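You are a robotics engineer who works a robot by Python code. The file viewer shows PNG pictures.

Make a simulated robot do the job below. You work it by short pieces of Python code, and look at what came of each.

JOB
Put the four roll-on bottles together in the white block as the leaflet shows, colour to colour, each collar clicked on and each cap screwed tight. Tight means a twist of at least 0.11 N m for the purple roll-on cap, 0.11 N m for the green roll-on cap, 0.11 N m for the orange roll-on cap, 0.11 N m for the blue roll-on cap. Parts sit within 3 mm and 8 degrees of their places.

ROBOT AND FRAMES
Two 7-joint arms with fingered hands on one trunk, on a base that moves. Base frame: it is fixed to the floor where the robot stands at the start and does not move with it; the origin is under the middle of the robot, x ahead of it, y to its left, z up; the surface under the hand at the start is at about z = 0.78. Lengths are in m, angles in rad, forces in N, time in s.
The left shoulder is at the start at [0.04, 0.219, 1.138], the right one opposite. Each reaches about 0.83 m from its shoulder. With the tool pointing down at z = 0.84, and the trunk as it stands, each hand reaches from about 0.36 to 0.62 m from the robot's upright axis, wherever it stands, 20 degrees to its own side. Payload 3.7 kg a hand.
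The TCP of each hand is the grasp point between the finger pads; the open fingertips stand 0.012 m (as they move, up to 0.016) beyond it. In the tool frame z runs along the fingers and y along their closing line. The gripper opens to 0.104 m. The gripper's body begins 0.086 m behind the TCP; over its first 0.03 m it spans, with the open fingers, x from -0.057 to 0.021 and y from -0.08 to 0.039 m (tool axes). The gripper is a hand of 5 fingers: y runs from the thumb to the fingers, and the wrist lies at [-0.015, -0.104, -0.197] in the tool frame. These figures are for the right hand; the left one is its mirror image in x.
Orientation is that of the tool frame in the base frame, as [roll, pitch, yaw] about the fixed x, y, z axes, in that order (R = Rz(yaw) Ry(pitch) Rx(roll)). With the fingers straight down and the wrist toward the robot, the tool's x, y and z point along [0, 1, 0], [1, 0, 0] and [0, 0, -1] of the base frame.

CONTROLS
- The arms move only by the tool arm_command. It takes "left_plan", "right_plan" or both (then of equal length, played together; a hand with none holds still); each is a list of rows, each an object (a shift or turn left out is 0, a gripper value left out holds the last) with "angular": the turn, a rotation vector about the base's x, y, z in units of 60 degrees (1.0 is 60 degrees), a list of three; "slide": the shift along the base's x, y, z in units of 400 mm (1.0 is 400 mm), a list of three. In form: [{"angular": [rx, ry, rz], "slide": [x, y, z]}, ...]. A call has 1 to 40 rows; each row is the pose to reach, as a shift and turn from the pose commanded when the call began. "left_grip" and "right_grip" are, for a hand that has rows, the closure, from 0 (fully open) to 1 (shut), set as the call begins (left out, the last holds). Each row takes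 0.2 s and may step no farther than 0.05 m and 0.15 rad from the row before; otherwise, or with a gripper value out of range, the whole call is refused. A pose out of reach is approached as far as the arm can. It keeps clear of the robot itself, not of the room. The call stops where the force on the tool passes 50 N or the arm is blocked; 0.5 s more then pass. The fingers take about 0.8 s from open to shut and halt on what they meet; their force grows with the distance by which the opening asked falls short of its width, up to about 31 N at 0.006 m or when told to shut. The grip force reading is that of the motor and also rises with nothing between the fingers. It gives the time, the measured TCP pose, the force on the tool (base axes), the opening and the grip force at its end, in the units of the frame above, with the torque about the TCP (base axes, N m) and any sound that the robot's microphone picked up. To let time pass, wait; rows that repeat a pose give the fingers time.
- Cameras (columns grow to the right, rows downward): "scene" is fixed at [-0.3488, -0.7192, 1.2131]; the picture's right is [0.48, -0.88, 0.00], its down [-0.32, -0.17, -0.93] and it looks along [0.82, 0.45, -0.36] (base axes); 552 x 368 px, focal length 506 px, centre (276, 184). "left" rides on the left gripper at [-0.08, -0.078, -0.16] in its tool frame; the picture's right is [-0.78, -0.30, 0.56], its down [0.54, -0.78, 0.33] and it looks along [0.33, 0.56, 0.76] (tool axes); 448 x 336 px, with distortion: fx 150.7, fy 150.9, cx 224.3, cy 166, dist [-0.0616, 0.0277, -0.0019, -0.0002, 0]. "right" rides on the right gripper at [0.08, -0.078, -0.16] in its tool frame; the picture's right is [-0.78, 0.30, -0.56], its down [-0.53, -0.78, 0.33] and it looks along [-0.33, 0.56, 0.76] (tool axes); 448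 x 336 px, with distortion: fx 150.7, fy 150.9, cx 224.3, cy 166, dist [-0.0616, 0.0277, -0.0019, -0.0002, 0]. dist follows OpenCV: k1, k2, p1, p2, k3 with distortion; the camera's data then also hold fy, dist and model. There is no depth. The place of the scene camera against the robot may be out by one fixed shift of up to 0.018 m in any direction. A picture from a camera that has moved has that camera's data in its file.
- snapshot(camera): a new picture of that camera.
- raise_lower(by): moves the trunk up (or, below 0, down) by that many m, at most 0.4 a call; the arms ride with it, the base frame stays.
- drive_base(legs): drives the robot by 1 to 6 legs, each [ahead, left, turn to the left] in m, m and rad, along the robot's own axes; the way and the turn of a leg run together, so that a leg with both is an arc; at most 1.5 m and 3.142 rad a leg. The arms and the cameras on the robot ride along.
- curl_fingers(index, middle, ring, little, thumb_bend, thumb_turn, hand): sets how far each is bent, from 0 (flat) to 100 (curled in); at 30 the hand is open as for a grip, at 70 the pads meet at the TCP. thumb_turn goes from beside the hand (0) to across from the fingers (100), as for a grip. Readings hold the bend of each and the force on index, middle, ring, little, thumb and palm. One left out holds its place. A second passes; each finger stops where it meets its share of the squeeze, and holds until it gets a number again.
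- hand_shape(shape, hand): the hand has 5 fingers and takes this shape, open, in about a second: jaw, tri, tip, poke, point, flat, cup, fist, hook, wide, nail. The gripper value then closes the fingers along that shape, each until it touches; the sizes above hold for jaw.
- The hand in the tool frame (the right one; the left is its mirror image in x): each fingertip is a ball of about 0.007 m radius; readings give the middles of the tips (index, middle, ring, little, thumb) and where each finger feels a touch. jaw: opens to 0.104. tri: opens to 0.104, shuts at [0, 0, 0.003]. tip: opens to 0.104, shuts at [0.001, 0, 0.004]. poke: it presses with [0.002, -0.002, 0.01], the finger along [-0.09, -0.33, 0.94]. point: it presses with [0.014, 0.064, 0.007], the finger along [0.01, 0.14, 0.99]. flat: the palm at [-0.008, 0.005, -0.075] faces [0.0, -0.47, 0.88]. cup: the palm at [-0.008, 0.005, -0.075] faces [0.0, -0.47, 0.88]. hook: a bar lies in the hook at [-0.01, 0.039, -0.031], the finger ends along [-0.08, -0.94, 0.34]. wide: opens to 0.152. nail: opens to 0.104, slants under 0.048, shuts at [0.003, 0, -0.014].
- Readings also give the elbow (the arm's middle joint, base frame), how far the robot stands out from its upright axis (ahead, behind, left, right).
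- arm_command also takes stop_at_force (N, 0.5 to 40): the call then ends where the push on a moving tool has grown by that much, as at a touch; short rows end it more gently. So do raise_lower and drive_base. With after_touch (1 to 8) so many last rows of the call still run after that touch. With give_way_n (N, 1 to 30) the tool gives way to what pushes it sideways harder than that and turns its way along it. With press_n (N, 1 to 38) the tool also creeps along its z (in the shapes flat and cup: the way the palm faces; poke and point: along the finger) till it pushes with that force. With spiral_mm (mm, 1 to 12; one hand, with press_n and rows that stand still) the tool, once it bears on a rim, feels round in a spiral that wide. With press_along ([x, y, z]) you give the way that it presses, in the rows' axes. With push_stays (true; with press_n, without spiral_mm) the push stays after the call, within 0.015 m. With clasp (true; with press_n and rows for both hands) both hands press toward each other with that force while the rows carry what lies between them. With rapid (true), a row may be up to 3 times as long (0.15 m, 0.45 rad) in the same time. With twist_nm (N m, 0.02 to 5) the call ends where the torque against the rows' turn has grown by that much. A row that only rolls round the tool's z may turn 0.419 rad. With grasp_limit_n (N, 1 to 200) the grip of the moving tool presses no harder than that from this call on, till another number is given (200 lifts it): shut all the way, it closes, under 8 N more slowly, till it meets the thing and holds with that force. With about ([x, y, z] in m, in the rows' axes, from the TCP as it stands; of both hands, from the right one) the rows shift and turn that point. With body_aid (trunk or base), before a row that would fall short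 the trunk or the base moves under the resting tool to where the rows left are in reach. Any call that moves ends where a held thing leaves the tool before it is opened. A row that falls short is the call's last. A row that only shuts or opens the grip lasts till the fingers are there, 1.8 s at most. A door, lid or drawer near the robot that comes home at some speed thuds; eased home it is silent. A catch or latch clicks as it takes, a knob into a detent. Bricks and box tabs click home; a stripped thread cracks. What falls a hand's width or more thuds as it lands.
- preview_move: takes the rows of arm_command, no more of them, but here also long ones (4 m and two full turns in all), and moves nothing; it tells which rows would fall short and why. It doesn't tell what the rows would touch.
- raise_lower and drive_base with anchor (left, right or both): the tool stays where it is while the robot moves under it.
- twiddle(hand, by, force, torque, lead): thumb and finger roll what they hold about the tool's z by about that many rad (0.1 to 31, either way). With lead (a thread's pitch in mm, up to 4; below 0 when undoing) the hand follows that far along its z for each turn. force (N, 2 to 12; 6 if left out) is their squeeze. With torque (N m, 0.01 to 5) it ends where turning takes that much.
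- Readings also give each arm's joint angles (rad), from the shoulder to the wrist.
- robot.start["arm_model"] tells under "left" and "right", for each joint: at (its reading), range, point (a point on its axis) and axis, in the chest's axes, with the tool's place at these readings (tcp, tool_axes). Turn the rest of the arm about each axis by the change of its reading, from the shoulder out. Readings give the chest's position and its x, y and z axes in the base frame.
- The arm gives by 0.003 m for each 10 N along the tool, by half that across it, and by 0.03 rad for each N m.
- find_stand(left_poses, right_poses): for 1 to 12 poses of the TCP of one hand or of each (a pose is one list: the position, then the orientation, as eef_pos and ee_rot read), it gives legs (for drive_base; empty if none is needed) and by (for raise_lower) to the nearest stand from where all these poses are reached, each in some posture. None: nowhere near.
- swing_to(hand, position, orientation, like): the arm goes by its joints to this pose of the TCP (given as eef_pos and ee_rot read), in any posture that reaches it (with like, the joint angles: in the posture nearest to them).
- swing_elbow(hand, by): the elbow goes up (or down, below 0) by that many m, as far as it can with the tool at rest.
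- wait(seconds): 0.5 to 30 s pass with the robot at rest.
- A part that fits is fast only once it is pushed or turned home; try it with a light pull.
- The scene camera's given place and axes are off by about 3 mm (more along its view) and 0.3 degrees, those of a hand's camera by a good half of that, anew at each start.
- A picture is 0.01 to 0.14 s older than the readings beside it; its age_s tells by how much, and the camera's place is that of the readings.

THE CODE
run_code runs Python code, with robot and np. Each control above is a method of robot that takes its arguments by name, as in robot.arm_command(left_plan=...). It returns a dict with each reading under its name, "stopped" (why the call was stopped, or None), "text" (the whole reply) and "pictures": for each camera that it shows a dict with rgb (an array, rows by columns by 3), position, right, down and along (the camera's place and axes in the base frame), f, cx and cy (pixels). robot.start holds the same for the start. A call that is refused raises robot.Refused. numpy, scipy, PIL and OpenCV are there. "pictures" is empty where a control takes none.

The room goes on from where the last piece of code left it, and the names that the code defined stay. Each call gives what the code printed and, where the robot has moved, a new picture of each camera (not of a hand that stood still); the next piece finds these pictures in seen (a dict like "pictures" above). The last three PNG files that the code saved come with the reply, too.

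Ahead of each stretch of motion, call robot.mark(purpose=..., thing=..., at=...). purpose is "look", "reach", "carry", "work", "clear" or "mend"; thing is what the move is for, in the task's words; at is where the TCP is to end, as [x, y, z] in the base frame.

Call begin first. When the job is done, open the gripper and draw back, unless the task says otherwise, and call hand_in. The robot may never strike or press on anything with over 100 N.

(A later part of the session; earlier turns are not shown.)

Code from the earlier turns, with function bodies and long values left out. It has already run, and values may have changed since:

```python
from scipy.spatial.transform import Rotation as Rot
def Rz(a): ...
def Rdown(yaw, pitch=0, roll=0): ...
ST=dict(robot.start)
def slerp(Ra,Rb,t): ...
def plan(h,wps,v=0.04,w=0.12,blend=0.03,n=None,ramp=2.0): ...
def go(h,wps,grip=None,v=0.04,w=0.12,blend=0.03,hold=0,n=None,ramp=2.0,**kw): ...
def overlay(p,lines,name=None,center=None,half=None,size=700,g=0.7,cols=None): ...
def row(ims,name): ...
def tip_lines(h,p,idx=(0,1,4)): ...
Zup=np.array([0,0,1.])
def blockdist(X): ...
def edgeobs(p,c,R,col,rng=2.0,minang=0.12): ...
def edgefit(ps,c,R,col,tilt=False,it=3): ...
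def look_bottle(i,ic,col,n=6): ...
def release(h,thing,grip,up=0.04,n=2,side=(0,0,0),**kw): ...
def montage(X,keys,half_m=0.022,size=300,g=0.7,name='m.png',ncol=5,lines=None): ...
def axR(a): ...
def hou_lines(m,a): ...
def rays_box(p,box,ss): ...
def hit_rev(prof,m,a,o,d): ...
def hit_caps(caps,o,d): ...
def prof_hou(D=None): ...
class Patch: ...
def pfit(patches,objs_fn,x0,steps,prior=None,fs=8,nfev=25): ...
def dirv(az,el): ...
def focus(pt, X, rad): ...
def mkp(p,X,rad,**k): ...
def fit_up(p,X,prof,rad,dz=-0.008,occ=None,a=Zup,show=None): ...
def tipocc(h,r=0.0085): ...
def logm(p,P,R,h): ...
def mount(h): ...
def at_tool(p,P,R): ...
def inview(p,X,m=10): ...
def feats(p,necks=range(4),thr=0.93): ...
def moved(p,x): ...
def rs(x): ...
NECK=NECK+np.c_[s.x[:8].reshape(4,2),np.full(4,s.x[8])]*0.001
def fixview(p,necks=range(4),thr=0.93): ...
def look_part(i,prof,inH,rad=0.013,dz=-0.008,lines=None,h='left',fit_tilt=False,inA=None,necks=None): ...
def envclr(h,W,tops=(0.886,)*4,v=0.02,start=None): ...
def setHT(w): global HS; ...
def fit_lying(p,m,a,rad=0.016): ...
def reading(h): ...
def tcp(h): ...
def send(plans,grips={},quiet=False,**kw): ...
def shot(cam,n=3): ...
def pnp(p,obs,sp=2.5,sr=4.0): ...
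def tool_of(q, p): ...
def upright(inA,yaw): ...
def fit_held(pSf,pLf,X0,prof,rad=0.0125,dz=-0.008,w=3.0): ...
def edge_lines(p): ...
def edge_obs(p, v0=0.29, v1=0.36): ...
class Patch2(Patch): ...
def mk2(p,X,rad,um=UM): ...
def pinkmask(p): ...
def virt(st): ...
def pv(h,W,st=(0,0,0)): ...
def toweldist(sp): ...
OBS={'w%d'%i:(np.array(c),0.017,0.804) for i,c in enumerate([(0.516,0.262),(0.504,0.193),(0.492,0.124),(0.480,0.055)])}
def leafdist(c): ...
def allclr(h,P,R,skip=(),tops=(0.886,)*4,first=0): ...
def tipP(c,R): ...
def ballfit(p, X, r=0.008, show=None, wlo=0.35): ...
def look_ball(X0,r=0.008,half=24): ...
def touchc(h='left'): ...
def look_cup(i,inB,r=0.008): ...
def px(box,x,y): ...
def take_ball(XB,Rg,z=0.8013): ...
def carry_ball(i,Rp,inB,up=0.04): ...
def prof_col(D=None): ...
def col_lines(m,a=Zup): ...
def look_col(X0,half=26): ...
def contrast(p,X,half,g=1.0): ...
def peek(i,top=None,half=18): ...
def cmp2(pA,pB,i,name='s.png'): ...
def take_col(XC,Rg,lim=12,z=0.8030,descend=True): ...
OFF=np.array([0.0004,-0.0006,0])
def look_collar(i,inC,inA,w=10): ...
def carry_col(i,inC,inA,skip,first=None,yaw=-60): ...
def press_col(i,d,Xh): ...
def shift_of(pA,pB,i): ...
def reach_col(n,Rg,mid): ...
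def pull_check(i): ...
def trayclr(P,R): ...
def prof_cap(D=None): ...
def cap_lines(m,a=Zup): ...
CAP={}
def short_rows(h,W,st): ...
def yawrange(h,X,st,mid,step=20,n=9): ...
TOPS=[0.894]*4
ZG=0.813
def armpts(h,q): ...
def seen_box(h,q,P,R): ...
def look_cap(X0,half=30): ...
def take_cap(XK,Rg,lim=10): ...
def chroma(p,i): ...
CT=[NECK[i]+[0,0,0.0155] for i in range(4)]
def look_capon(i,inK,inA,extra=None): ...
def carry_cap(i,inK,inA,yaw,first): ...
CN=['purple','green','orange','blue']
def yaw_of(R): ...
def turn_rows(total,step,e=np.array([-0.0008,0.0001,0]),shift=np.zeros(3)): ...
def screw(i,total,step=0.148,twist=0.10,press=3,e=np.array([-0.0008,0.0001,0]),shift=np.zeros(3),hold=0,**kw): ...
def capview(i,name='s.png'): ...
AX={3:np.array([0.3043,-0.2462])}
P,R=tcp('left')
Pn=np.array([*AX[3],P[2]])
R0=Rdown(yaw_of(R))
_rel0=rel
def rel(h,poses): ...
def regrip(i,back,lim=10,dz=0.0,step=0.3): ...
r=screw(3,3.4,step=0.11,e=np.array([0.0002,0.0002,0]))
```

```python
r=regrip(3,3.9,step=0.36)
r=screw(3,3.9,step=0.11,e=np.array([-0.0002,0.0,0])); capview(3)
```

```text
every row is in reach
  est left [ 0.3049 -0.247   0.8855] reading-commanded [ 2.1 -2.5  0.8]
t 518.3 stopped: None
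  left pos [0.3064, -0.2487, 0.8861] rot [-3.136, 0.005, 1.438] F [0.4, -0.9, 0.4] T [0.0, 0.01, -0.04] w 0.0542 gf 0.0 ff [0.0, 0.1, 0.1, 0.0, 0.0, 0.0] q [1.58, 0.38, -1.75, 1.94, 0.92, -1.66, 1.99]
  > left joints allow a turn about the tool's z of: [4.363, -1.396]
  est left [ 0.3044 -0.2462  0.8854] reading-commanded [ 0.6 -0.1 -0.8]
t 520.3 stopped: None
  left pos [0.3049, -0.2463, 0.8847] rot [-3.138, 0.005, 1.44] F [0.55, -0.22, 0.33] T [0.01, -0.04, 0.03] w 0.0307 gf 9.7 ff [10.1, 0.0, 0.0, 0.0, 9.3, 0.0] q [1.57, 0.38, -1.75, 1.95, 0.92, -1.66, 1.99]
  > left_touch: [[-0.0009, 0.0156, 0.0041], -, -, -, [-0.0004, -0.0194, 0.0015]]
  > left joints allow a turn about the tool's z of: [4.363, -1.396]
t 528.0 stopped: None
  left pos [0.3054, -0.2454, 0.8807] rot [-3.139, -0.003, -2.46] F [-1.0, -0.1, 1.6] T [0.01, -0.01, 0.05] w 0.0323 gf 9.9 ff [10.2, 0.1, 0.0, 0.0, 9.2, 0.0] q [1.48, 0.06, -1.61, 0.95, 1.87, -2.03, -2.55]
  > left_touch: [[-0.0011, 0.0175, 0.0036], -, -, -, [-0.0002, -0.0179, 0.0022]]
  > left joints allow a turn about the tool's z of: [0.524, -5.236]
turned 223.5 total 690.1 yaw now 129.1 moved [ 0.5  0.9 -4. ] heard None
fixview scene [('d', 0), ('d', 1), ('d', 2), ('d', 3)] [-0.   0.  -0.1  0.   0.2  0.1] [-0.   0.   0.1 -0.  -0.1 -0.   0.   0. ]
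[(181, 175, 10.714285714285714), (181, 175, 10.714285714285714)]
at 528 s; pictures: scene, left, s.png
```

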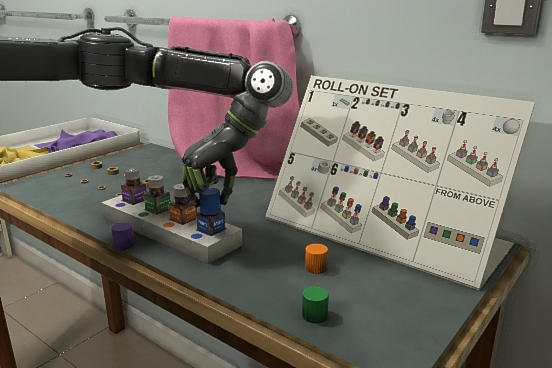

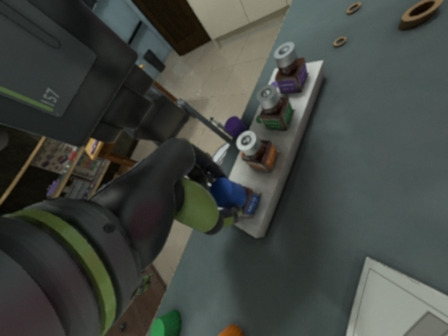

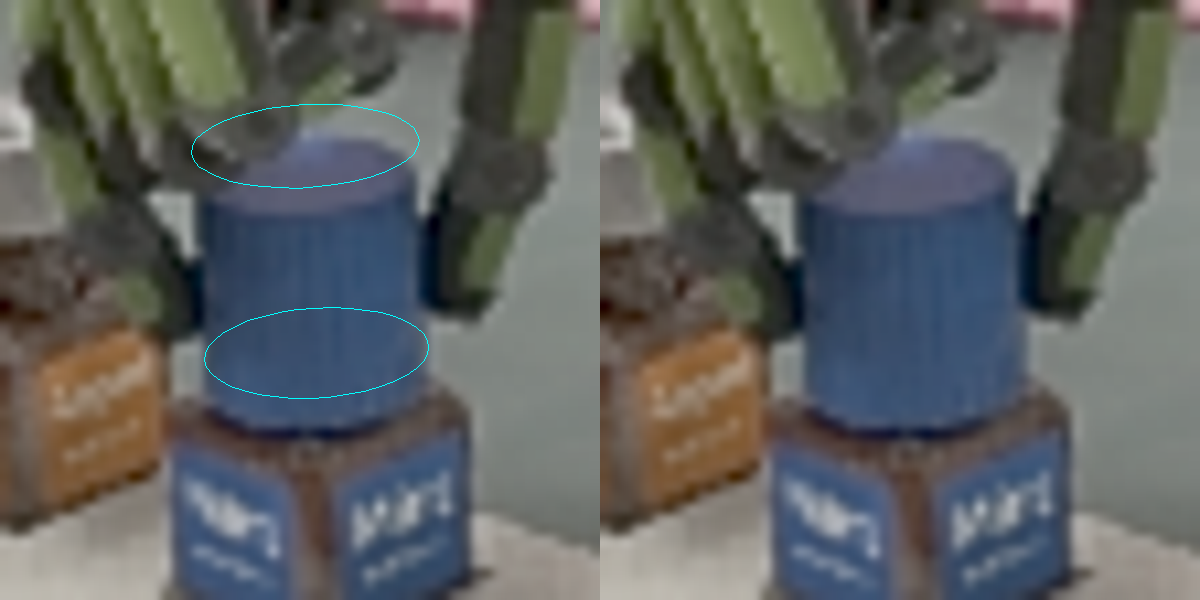

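```python
AX[3]=np.array([0.3047,-0.2459])
r=regrip(3,3.0,step=0.34,dz=0.003)
r=screw(3,3.0,step=0.08,e=np.array([-0.0002,0.0,0]),press=2); capview(3)
```

```text
every row is in reach
  est left [ 0.3048 -0.2463  0.8838] reading-commanded [ 0.2 -1.2  0.2]
t 530.7 stopped: None
  left pos [0.3049, -0.2471, 0.8839] rot [3.136, 0.012, 0.544] F [0.1, -0.1, 0.6] T [0.01, 0.03, 0.05] w 0.0547 gf 0.1 ff [0.0, 0.0, 0.1, 0.1, 0.0, 0.1] q [1.53, 0.66, -1.71, 2.03, 0.92, -1.04, 1.06]
  > left joints allow a turn about the tool's z of: [3.491, -2.269]
  est left [ 0.3047 -0.2461  0.8838] reading-commanded [ 0.1 -1.   0.1]
t 532.0 stopped: None
  left pos [0.3048, -0.2469, 0.8839] rot [3.138, 0.004, 0.543] F [0.16, -0.18, 0.03] T [0.0, -0.02, 0.01] w 0.0304 gf 4.5 ff [0.9, 0.0, 0.1, 0.1, 1.3, 0.0] q [1.54, 0.66, -1.71, 2.03, 0.91, -1.05, 1.06]
  > left_touch: [[0.0005, 0.0174, 0.0031], -, -, -, [0.0015, -0.0171, 0.0038]]
  > left joints allow a turn about the tool's z of: [3.491, -2.269]
t 534.6 stopped: stopped in row 8 (left hand): the torque grew by the amount asked; the commanded pose is now the measured one
  left pos [0.3034, -0.2471, 0.8814] rot [-3.139, 0.003, -0.028] F [-0.9, 1.3, 1.4] T [-0.01, 0.0, 0.1] w 0.0297 gf 9.9 ff [8.4, 0.1, 0.0, 0.0, 10.3, 0.1] q [1.55, 0.7, -1.73, 1.86, 1.44, -0.77, 0.13]
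  > left_touch: [[0.0006, 0.0168, 0.0036], -, -, -, [-0.001, -0.0173, 0.0031]]
  > left joints allow a turn about the tool's z of: [2.967, -2.793]
  > stopped in row 8 (left hand): the torque grew by the amount asked; the commanded pose is now the measured one
turned 32.7 total 722.8 yaw now -91.6 moved [-1.4 -0.2 -2.5] heard None
fixview scene [('d', 0), ('d', 1), ('d', 2), ('d', 3)] [-0.1  0.  -0.  -0.   0.2  0.1] [ 0.  -0.   0.   0.  -0.1 -0.   0.   0. ]
[(181, 175, 10.714285714285714), (181, 175, 10.714285714285714)]
at 535 s; pictures: scene, left, s.png
```

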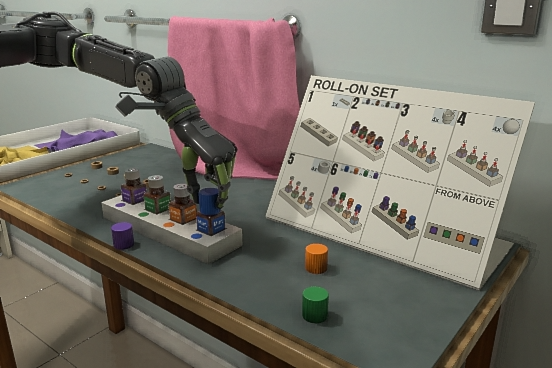

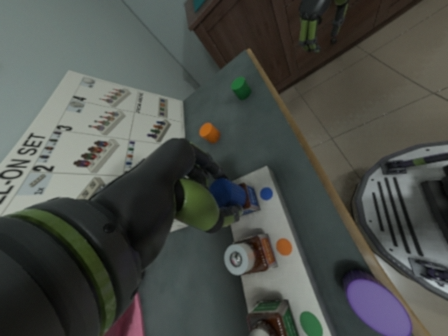

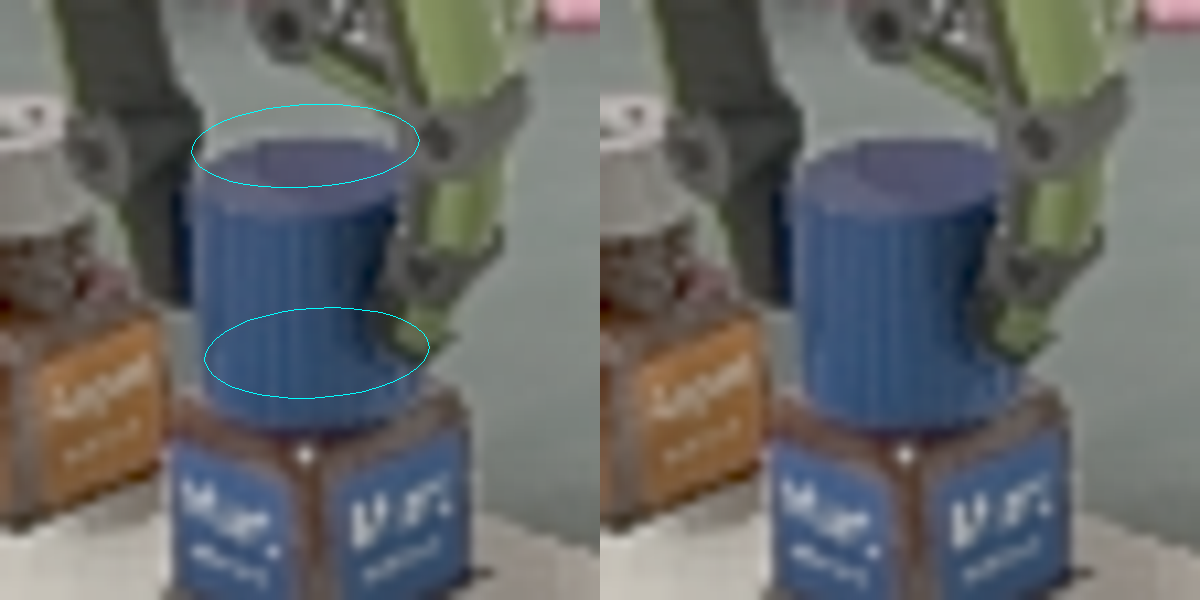

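```python
r=screw(3,0.45,step=0.03,twist=0.07,press=0,e=np.array([-0.0002,0.0,0]))
print([ (k,v) for k,v in r.items() if 'torque' in k or 'force' in k])
s=robot.snapshot(camera='scene'); print([k for k in s], s['text'][:300])
```

```text
est left [ 0.3034 -0.2471  0.8814] reading-commanded [ 0.1  0.4 -0.2]
t 537.7 stopped: stopped in row 8 (left hand): the torque grew by the amount asked; the commanded pose is now the measured one
  left pos [0.3035, -0.2467, 0.8812] rot [-3.139, 0.002, -0.217] F [-1.4, 1.3, -0.1] T [-0.02, -0.03, 0.18] w 0.0306 gf 9.9 ff [8.9, 0.1, 0.0, 0.1, 9.5, 0.0] q [1.52, 0.69, -1.68, 1.78, 1.64, -0.81, -0.22]
  > left_touch: [[-0.0001, 0.0163, 0.0039], -, -, -, [-0.0015, -0.0178, 0.003]]
  > left joints allow a turn about the tool's z of: [2.793, -2.967]
  > stopped in row 8 (left hand): the torque grew by the amount asked; the commanded pose is now the measured one
turned 10.8 total 733.7 yaw now -102.4 moved [ 0.1  0.4 -0.2] heard None
[('left_force', [-1.4, 1.3, -0.1]), ('left_torque', [-0.02, -0.03, 0.18]), ('left_gripper_force', 9.9), ('left_finger forces', [8.9, 0.1, 0.0, 0.1, 9.5, 0.0]), ('right_force', [0.5, 0.6, -0.2]), ('right_torque', [0.0, -0.01, -0.03]), ('right_gripper_force', 0.0), ('right_finger forces', [0.1, 0.0, 0.0, 0.0, 0.1, 0.0])]
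['stopped', 'text', 'taken', 'pictures'] taken
at 538 s; pictures: scene, left
```

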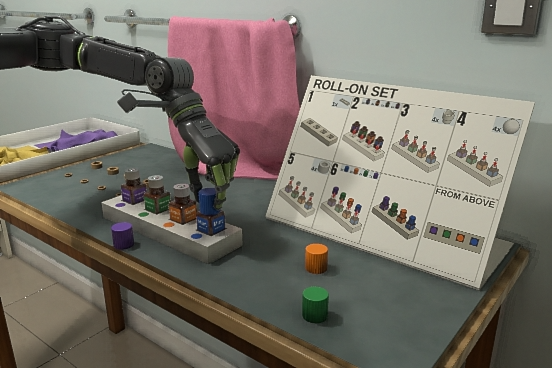

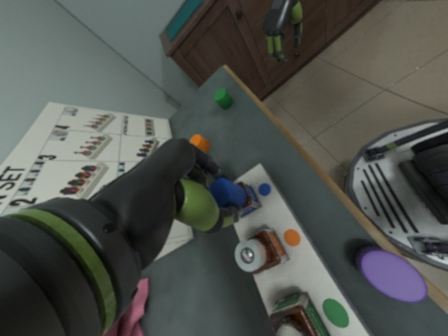

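```python
def leave_cap(i):
    r=release('left',CN[i]+' roll-on cap',0.5,up=0.042,n=3); TOPS[i]=0.899; OBS.pop('cap%d'%i,None); capview(i); return r
def reach_cap(i,yaw,mid):
    setHT(0.052); Rg=Rdown(yaw); c=np.array([*CAP[i][:2],ZG]); Ph=tipP(c,Rg)+[0,0,0.036]; P,R=tcp('left')
    W=mid(P,R,Ph,Rg)+[(Ph+[0,0,0.03],Rg),(Ph,Rg)]; ps=plan('left',W,v=0.033,w=0.13); ps+=[ps[-1]]
    w=min(allclr('left',*p,skip=('cap%d'%i,),tops=TOPS) for p in ps); t=pv('left',W+[(tipP(c,Rg),Rg)]); print(len(ps),w,t,allclr('left',tipP(c,Rg),Rg,skip=('cap%d'%i,),tops=TOPS))
    if w[0]<0.004 or 'every' not in t: return None,Rg
    robot.mark(purpose='reach',thing=CN[i]+' roll-on cap',at=tipP(c,Rg).tolist()); send({'left':ps})
    return look_cap(CAP[i]),Rg
r=leave_cap(3)
XK,Rg=reach_cap(1,-65,lambda P,R,Ph,Rg:[(P+[-0.03,-0.07,0.008],slerp(R,Rg,0.3))])
```

```text
est left [ 0.3031 -0.2472  0.9236] reading-commanded [-1.1 -0.4  0.7]
t 540.2 stopped: None
  left pos [0.3023, -0.2475, 0.9241] rot [-3.138, 0.002, -0.219] F [-0.9, 0.5, -0.2] T [-0.01, -0.01, -0.03] w 0.0524 gf 0.1 ff [0.0, 0.0, 0.0, 0.0, 0.0, 0.1] q [1.58, 0.7, -1.62, 1.8, 1.7, -0.89, -0.22]
  > left joints allow a turn about the tool's z of: [2.793, -3.491]
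fixview scene [('d', 0), ('d', 1), ('d', 2), ('d', 3)] [-0.1  0.  -0.  -0.   0.2  0.1] [ 0.  -0.   0.   0.  -0.1 -0.   0.   0. ]
[(181, 175, 10.714285714285714), (181, 175, 10.714285714285714)]
12 (0.0157, 'b3', 3) every row is in reach (0.0647, 'cap2', 7)
  est left [ 0.2072 -0.4948  0.8528] reading-commanded [ 0.7 -2.5  0.7]
t 543.0 stopped: None
  left pos [0.2077, -0.4965, 0.8533] rot [3.14, 0.0, 0.433] F [0.4, 1.0, 0.2] T [0.0, -0.03, 0.01] w 0.0524 gf 0.1 ff [0.0, 0.0, 0.0, 0.1, 0.0, 0.0] q [1.4, -0.18, -1.62, 1.17, 0.92, -1.02, 0.9]
  > left joints allow a turn about the tool's z of: [1.047, -0.698]
cap [ 0.2037 -0.494   0.828 ] moved [-3.3 -0.   0. ] res 2.4 in tool [-2.9 -2.1 24.8]
[(212, 169, 10.0), (280, 267, 8.823529411764707)]
at 543 s; pictures: scene, left, s.png, l.png
```

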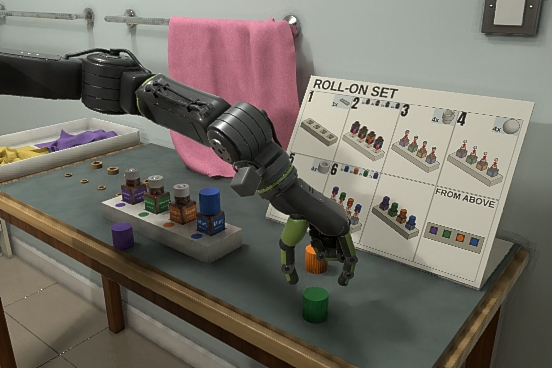

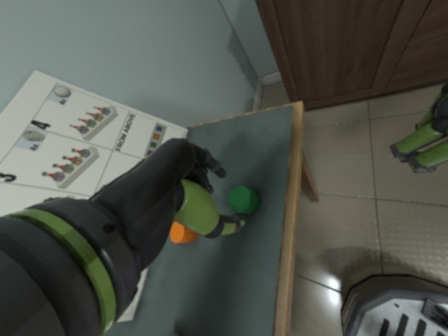

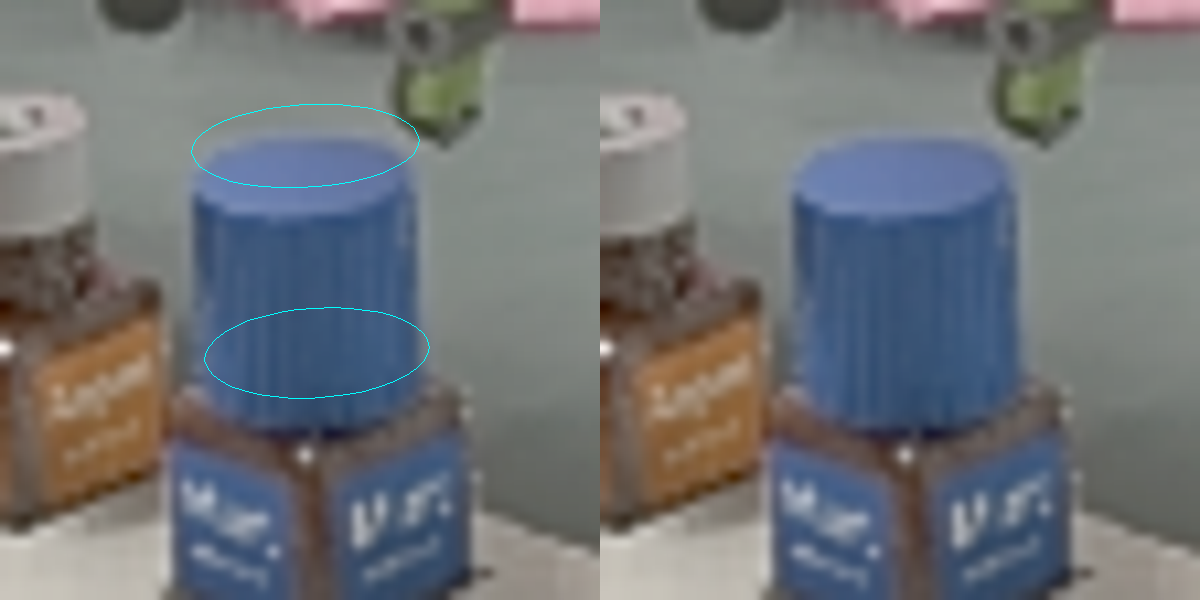

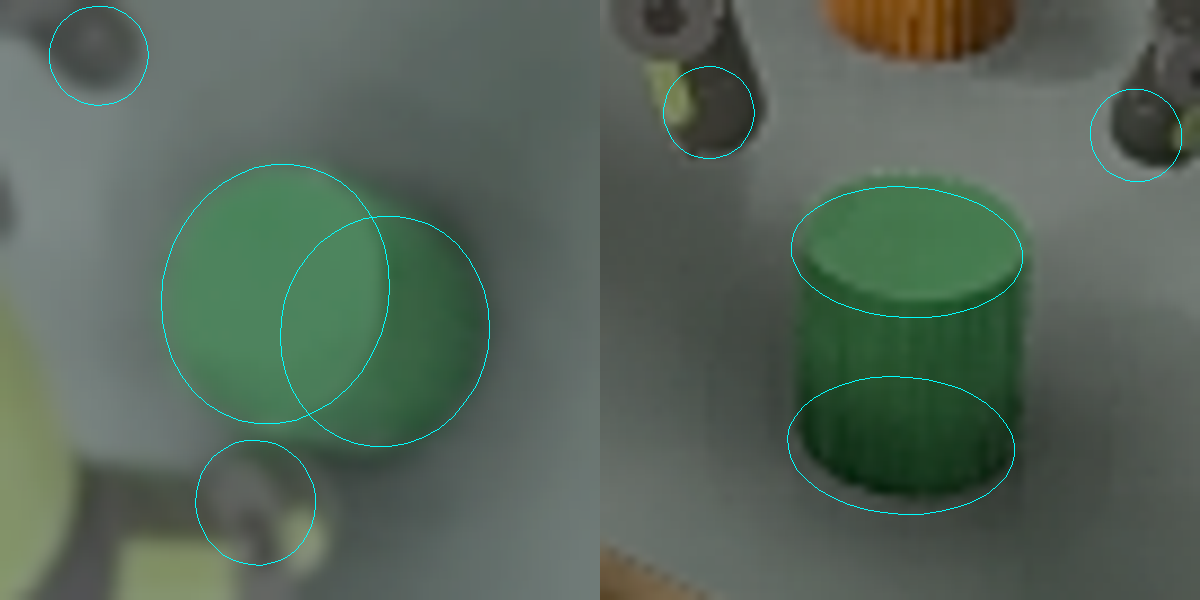

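```python
def take_cap(i,XK,Rg,lim=10):
    Pg=np.array([XK[0],XK[1],ZG+0.001])-Rg@[-0.0002,-0.0002,0.0036]
    r=go('left',[(Pg+[0,0,0.026],Rg),(Pg,Rg)],v=0.012,ramp=1.0,blend=0.004)
    send({'left':[(Pg,Rg)]*5},{'left':1.0},grasp_limit_n=lim)
    P,R=tcp('left'); t=ST['left_touch']; m=(np.array(t[0])+t[4])/2; inK=np.array([m[0],m[1],-(0.828-P[2])-0.001]); print('touch middle',(m*1000).round(1),ST['left_fingertips'])
    pT=at_tool(shot('left',8),P,R); pS=shot('scene',8); X=P+R@inK; L=cap_lines(X)
    row([overlay(pT,L+tip_lines('left',pT,(0,4)),center=X-[0,0,0.015],half=30,size=600,g=0.55),overlay(pS,L+tip_lines('left',pS,(0,4)),center=X-[0,0,0.015],half=30,size=600,g=0.7)],'l.png')
    return inK,R.T@Zup
inK,inA=take_cap(1,XK+[0.0006,0,0],Rg)
```

```text
est left [ 0.2048 -0.4941  0.8175] reading-commanded [ 0.6  0.2 -0.4]
t 544.2 stopped: None
  left pos [0.2052, -0.4939, 0.8172] rot [3.137, -0.001, 0.435] F [0.1, -0.1, 0.4] T [0.0, 0.01, -0.01] w 0.0524 gf 0.0 ff [0.0, 0.0, 0.0, 0.0, 0.1, 0.1] q [1.29, -0.18, -1.6, 1.14, 0.82, -1.01, 0.89]
  > left joints allow a turn about the tool's z of: [1.047, -0.698]
  est left [ 0.2046 -0.4941  0.8176] reading-commanded [0.7 0.6 0.8]
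t 545.7 stopped: None
  left pos [0.2053, -0.4935, 0.8184] rot [3.139, 0.001, 0.435] F [-0.12, -0.07, 0.0] T [0.01, 0.04, 0.04] w 0.0327 gf 9.5 ff [5.7, 0.1, 0.0, 0.0, 5.7, 0.0] q [1.29, -0.18, -1.6, 1.14, 0.82, -1.01, 0.89]
  > left_touch: [[0.0, 0.0173, 0.0045], -, -, -, [-0.0011, -0.0187, 0.0027]]
  > left joints allow a turn about the tool's z of: [1.047, -0.698]
touch middle [-0.6 -0.7  3.6] [[-0.0012, 0.0208, 0.0036], [0.0085, -0.0043, -0.0496], [0.0253, -0.0073, -0.0572], [0.0354, -0.0077, -0.0641], [0.0002, -0.0236, 0.002]]
[(199, 165, 10.0), (284, 273, 10.0)]
at 546 s; pictures: scene, left, l.png
```

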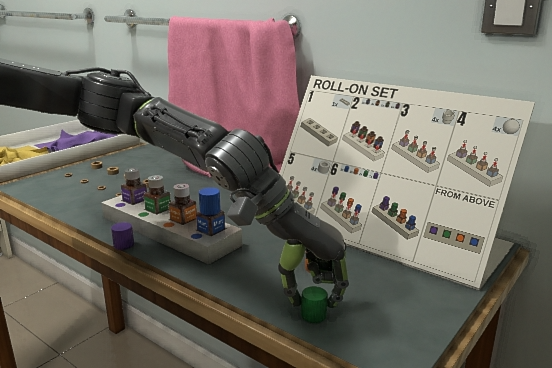

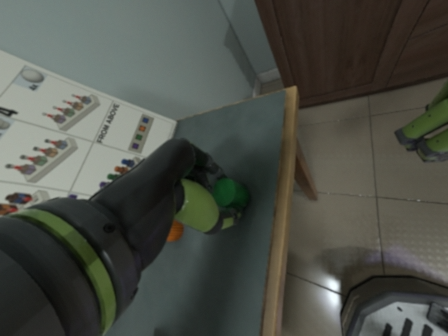

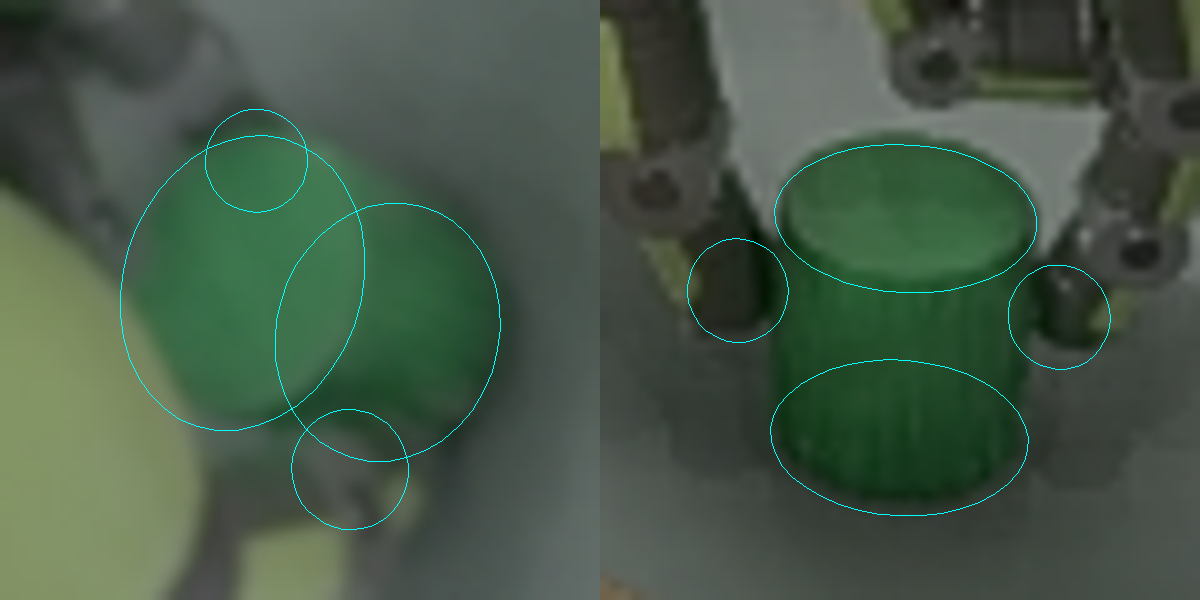

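```python
AOFF=np.array([-0.0020,0.0012,0])
def carry_cap(i,inK,inA,yaw,first):
    P,R=tcp('left'); Rp=upright(inA,yaw); Pp=CT[i]+OFF+AOFF+[0,0,0.036+0.003]-Rp@inK; Pa=Pp+[0,0,0.011]
    W=first(P,R,Pp,Rp)+[(Pp+[0,0,0.018],Rp),(Pa,Rp)]
    setHT(0.036); ps=plan('left',W,v=0.033,w=0.13,blend=0.015)+[(Pp+[0,0,z],Rp) for z in (0.007,0.003,0.0,0.0)]
    w=min(allclr('left',*p,skip=('cap%d'%i,'b%d'%i),tops=TOPS) for p in ps)
    def capclr(P,R):
        b=P+R@(inK-inA*0.036); ds=[np.hypot(max(0,np.linalg.norm((b-NECK[k])[:2])-0.018-0.028),max(0,b[2]-TOPS[k])) for k in range(4) if k!=i]
        ds+=[np.hypot(max(0,np.linalg.norm(b[:2]-c)-0.018-r),max(0,b[2]-top)) for n,(c,r,top) in OBS.items() if n!='cap%d'%i]; return min(ds+[blockdist(b)-0.018])
    t=robot.preview_move(left_plan=rel('left',ps))['text'].split('\n')[0]; wc=min(capclr(*p) for p in ps); print(len(ps),w,round(wc,3),t)
    print('rim over last rows',[((p[0]+p[1]@(inK-inA*0.036)-CT[i])*1000).round(0).tolist() for p in ps[-10:]])
    if 'every' not in t or w[0]<0.004 or wc<0.006: return None,None
    robot.mark(purpose='carry',thing=CN[i]+' roll-on cap',at=(Pp-[0,0,0.025]).tolist())
    send({'left':ps}); return look_capon(i,inK,inA)
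inK=np.array([-0.0005,-0.0004,-0.0112])
c0,a0=carry_cap(1,inK,inA,25,lambda P,R,Pp,Rp:[(P+[0,0.01,0.05],R),(np.array([0.225,-0.30,0.925]),slerp(R,Rp,0.5)),(Pp+[-0.055,-0.045,0.018],slerp(R,Rp,0.88))])
```

```text
21 (0.0253, 'b3', 0) 0.016 every row is in reach
rim over last rows [[-73.0, -94.0, 18.0], [-63.0, -64.0, 20.0], [-47.0, -37.0, 21.0], [-22.0, -16.0, 21.0], [-4.0, -1.0, 20.0], [-2.0, 1.0, 14.0], [-2.0, 1.0, 10.0], [-2.0, 1.0, 6.0], [-2.0, 1.0, 3.0], [-2.0, 1.0, 3.0]]
  est left [ 0.3298 -0.1032  0.9177] reading-commanded [0.5 1.6 0.8]
t 550.0 stopped: None
  left pos [0.3302, -0.1021, 0.9183] rot [3.137, 0.001, 2.006] F [0.0, -0.1, -0.4] T [0.0, -0.01, 0.02] w 0.032 gf 10.2 ff [8.3, 0.0, 0.0, 0.1, 8.3, 0.1] q [1.9, 0.62, -2.0, 2.18, 1.25, -1.74, 2.48]
  > left_touch: [[-0.0001, 0.017, 0.0044], -, -, -, [-0.0011, -0.0177, 0.0025]]
  > left joints allow a turn about the tool's z of: [5.061, -0.698]
fixview scene [('d', 0), ('d', 1), ('d', 2), ('d', 3)] [-0.  -0.  -0.  -0.   0.1  0.2] [-0.1 -0.   0.   0.   0.1 -0.  -0.1  0. ]
fixview left [('d', 1), ('d', 3)] [ 0.3 -0.1  0.8  0.1 -0.3 -0.3] [-0.1 -0.1  0.1  0. ]
cap rim - collar top: by arm [-1.4  1.1  3.3] by hand camera [-1.1  1.   4.1] tilt [-0.1 -0. ]
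[(129, 148, 15.0), (206, 166, 12.5)]
[(129, 148, 15.0), (206, 166, 12.5)]
at 550 s; pictures: scene, left, s.png, l.png
```

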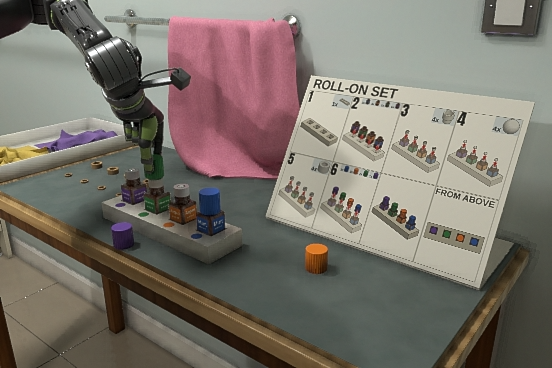

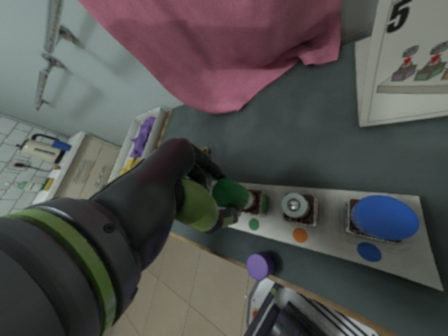

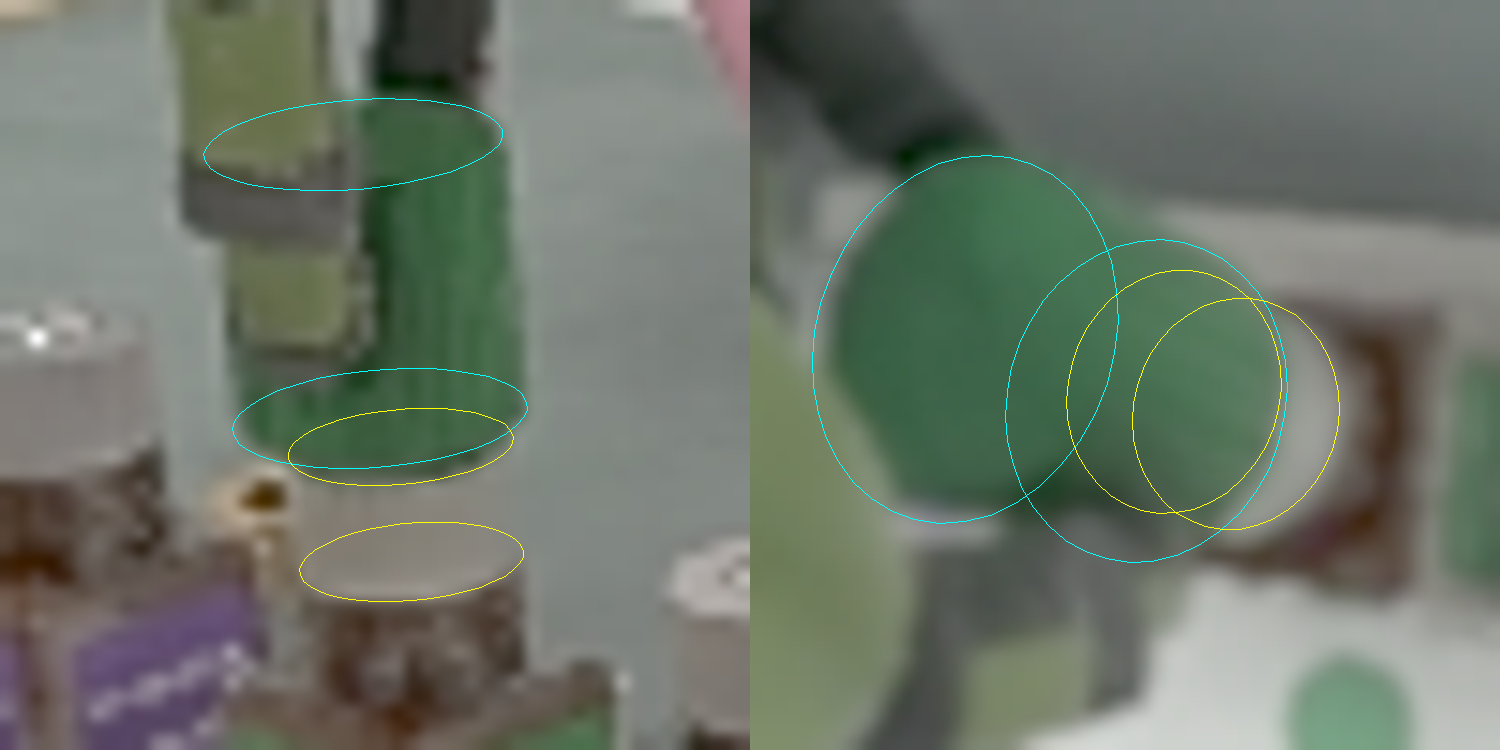

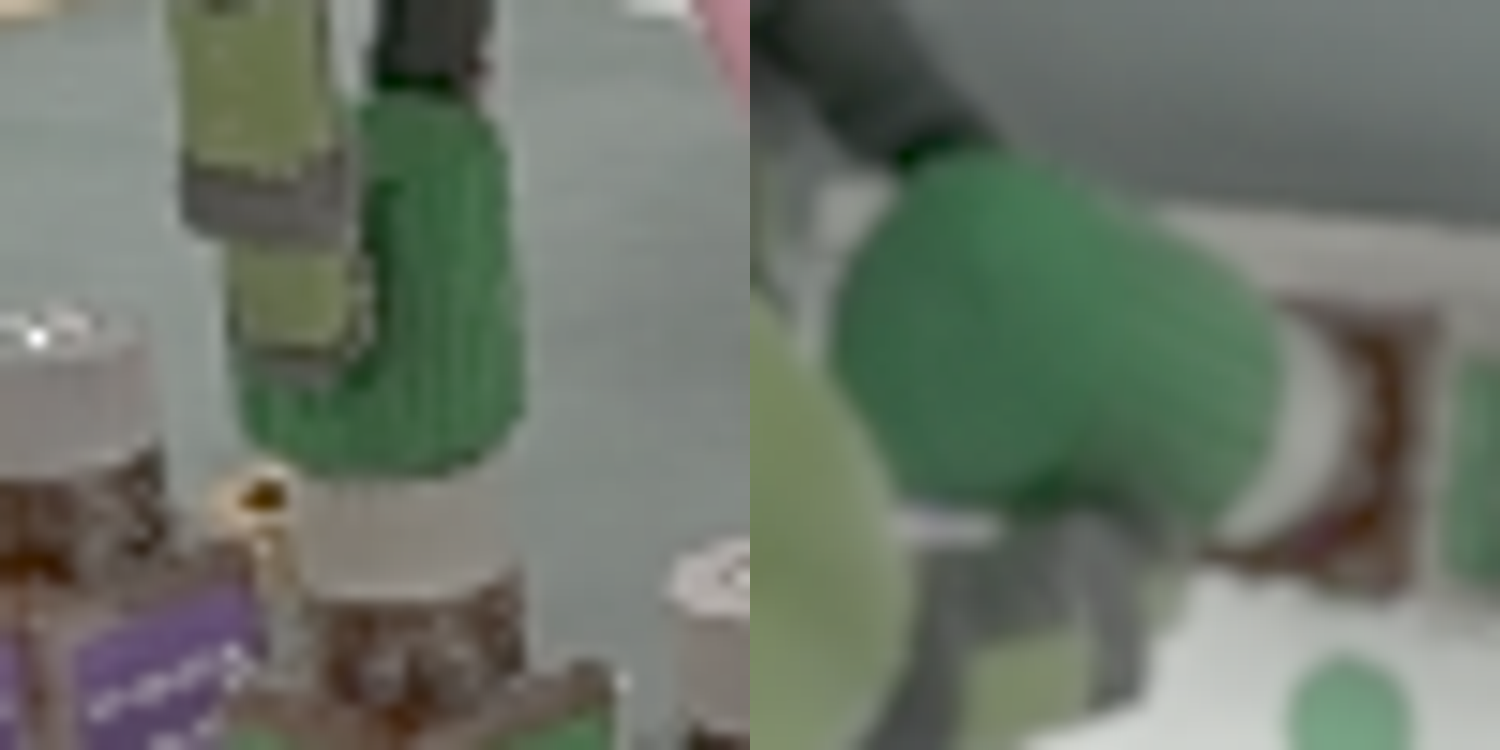

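```python
def seat_cap(i,d,depth=0.029):
    P1,R=tcp('left'); Pm0=reading('left')[0]; d=np.array([d[0],d[1],0])
    robot.mark(purpose='carry',thing=CN[i]+' roll-on cap',at=(P1+d-[0,0,0.025]).tolist())
    ps=[(P1+d-[0,0,0.0005],R)]+[(P1+d-[0,0,z],R) for z in np.arange(0.004,depth+0.002,0.005)]
    r=send({'left':ps},stop_at_force=3.5); tr=reading('left')[0]-Pm0; print('travel',(tr*1000).round(1)); return tr
tr=seat_cap(1,[-0.0002,-0.0024]); c0,a0=look_capon(1,inK,inA)
```

```text
est left [ 0.3298 -0.1053  0.9134] reading-commanded [ 1.1  1.7 -0.1]
t 551.3 stopped: stopped in row 4 (left hand): the force on the tool changed by as much as was asked; the commanded pose now lies on the row's line, as far along as the tool got
  left pos [0.3307, -0.1039, 0.9133] rot [3.139, -0.001, 2.004] F [-0.2, 0.2, 0.5] T [-0.05, -0.01, -0.02] w 0.0319 gf 9.5 ff [8.8, 0.0, 0.1, 0.0, 8.7, 0.0] q [1.88, 0.61, -2.0, 2.17, 1.25, -1.74, 2.48]
  > left_touch: [[-0.0008, 0.0161, 0.003], -, -, -, [-0.0021, -0.0185, 0.0033]]
  > left joints allow a turn about the tool's z of: [5.061, -0.698]
  > stopped in row 4 (left hand): the force on the tool changed by as much as was asked; the commanded pose now lies on the row's line, as far along as the tool got
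travel [ 0.5 -1.8 -5. ]
fixview scene [('d', 0), ('d', 1), ('d', 2), ('d', 3)] [-0.  -0.  -0.  -0.   0.1  0.2] [-0.1 -0.   0.   0.   0.1 -0.  -0.1  0. ]
fixview left [('d', 1), ('d', 3)] [ 0.6 -0.4  0.  -0.4 -0.5 -0. ] [ 0. -0.  0. -0.]
cap rim - collar top: by arm [-1.4 -1.  -1.1] by hand camera [-0.7 -1.4 -1.1] tilt [-0.1 -0. ]
[(130, 150, 15.0), (204, 166, 12.5)]
[(130, 150, 15.0), (204, 166, 12.5)]
at 552 s; pictures: scene, left, s.png, l.png
```

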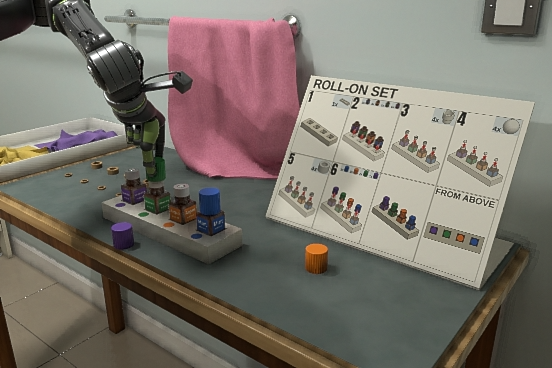

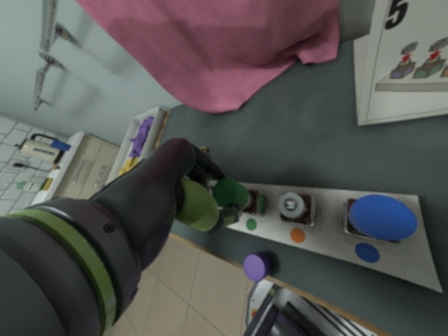

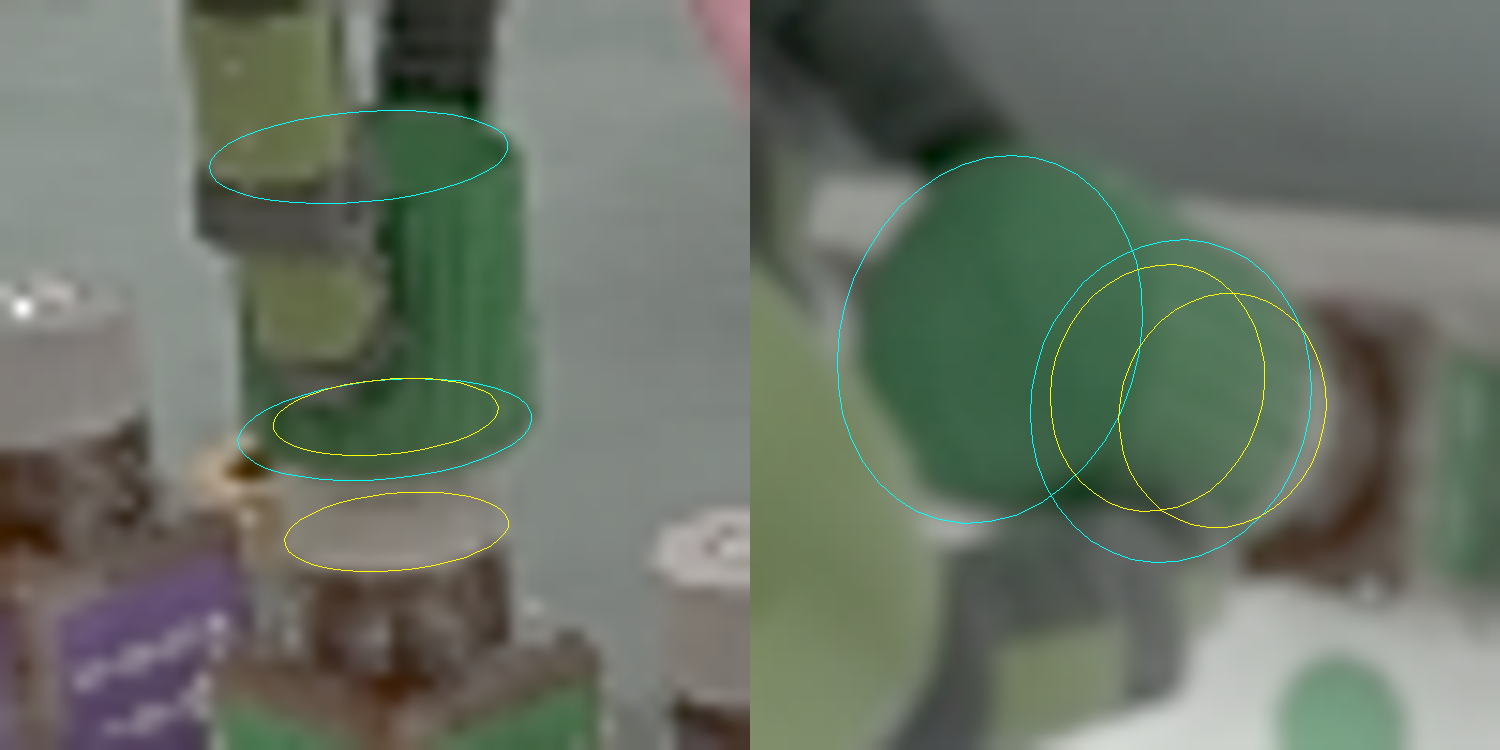

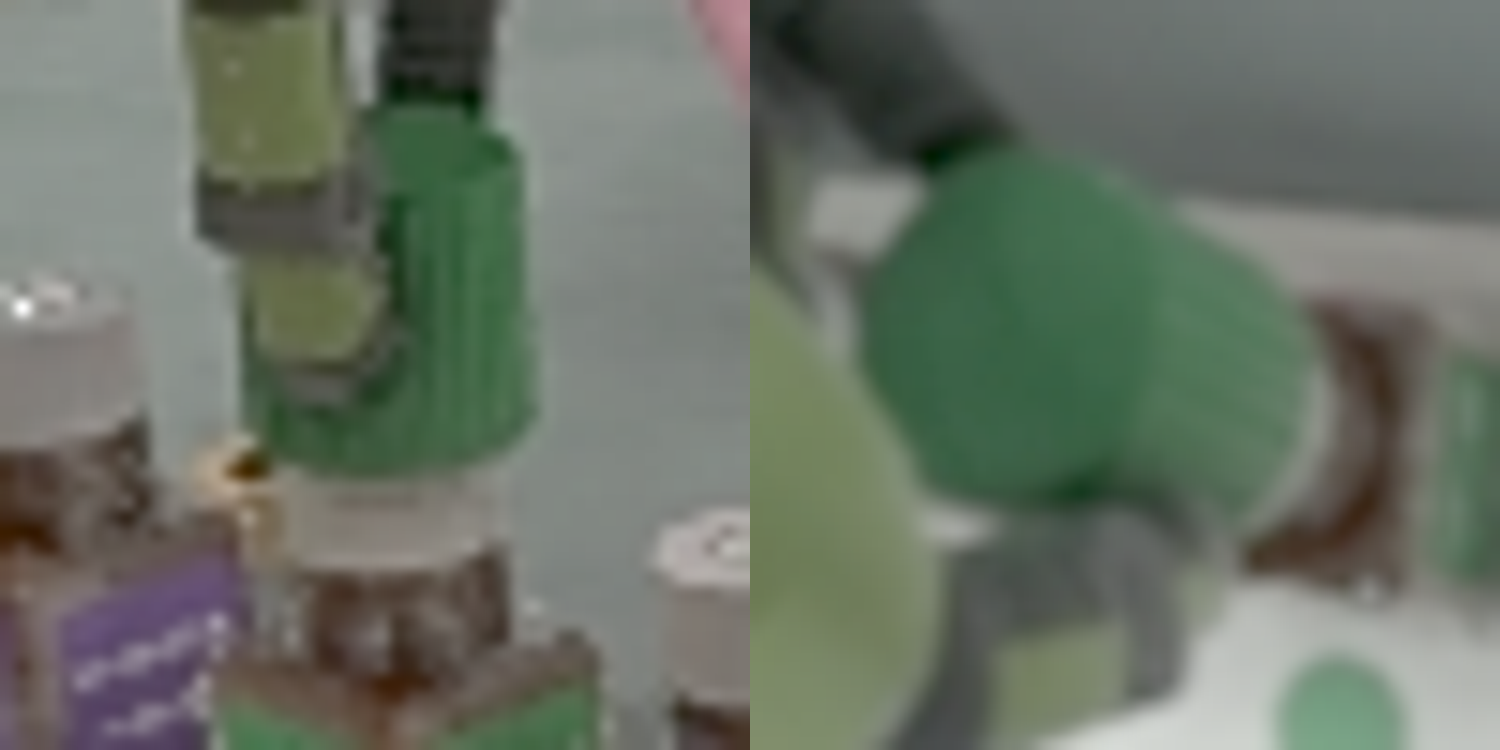

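```python
tr=seat_cap(1,[-0.0013,0.0004],depth=0.024); c0,a0=look_capon(1,inK,inA)
```

```text
est left [ 0.3288 -0.1052  0.8923] reading-commanded [ 1.  -1.  -0.1]
t 553.5 stopped: stopped in row 6 (left hand): the force on the tool changed by as much as was asked; the commanded pose now lies on the row's line, as far along as the tool got
  left pos [0.3295, -0.1059, 0.8922] rot [3.139, 0.001, 2.004] F [0.9, 0.4, 0.9] T [-0.02, 0.04, 0.0] w 0.0312 gf 9.7 ff [9.6, 0.1, 0.1, 0.0, 8.7, 0.0] q [1.83, 0.6, -2.02, 2.16, 1.19, -1.73, 2.51]
  > left_touch: [[-0.0008, 0.0169, 0.0045], -, -, -, [-0.0009, -0.0179, 0.0031]]
  > left joints allow a turn about the tool's z of: [1.745, -0.698]
  > stopped in row 6 (left hand): the force on the tool changed by as much as was asked; the commanded pose now lies on the row's line, as far along as the tool got
travel [ -1.2  -2.  -21.1]
fixview scene [('d', 0), ('d', 1), ('d', 3)] [-0.   0.  -0.   0.   0.2  0.1] [-0.1  0.   0.1 -0.  -0.1  0. ]
fixview left [('d', 1), ('d', 3)] [ 1.3 -0.4  0.2 -0.2 -0.9  0. ] [-0.  -0.   0.  -0.1]
cap rim - collar top: by arm [ -2.4  -0.9 -22.2] by hand camera [ -1.   -1.3 -22. ] tilt [-0.1 -0. ]
[(130, 155, 15.0), (200, 165, 12.5)]
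[(130, 155, 15.0), (200, 165, 12.5)]
at 554 s; pictures: scene, left, s.png, l.png
```

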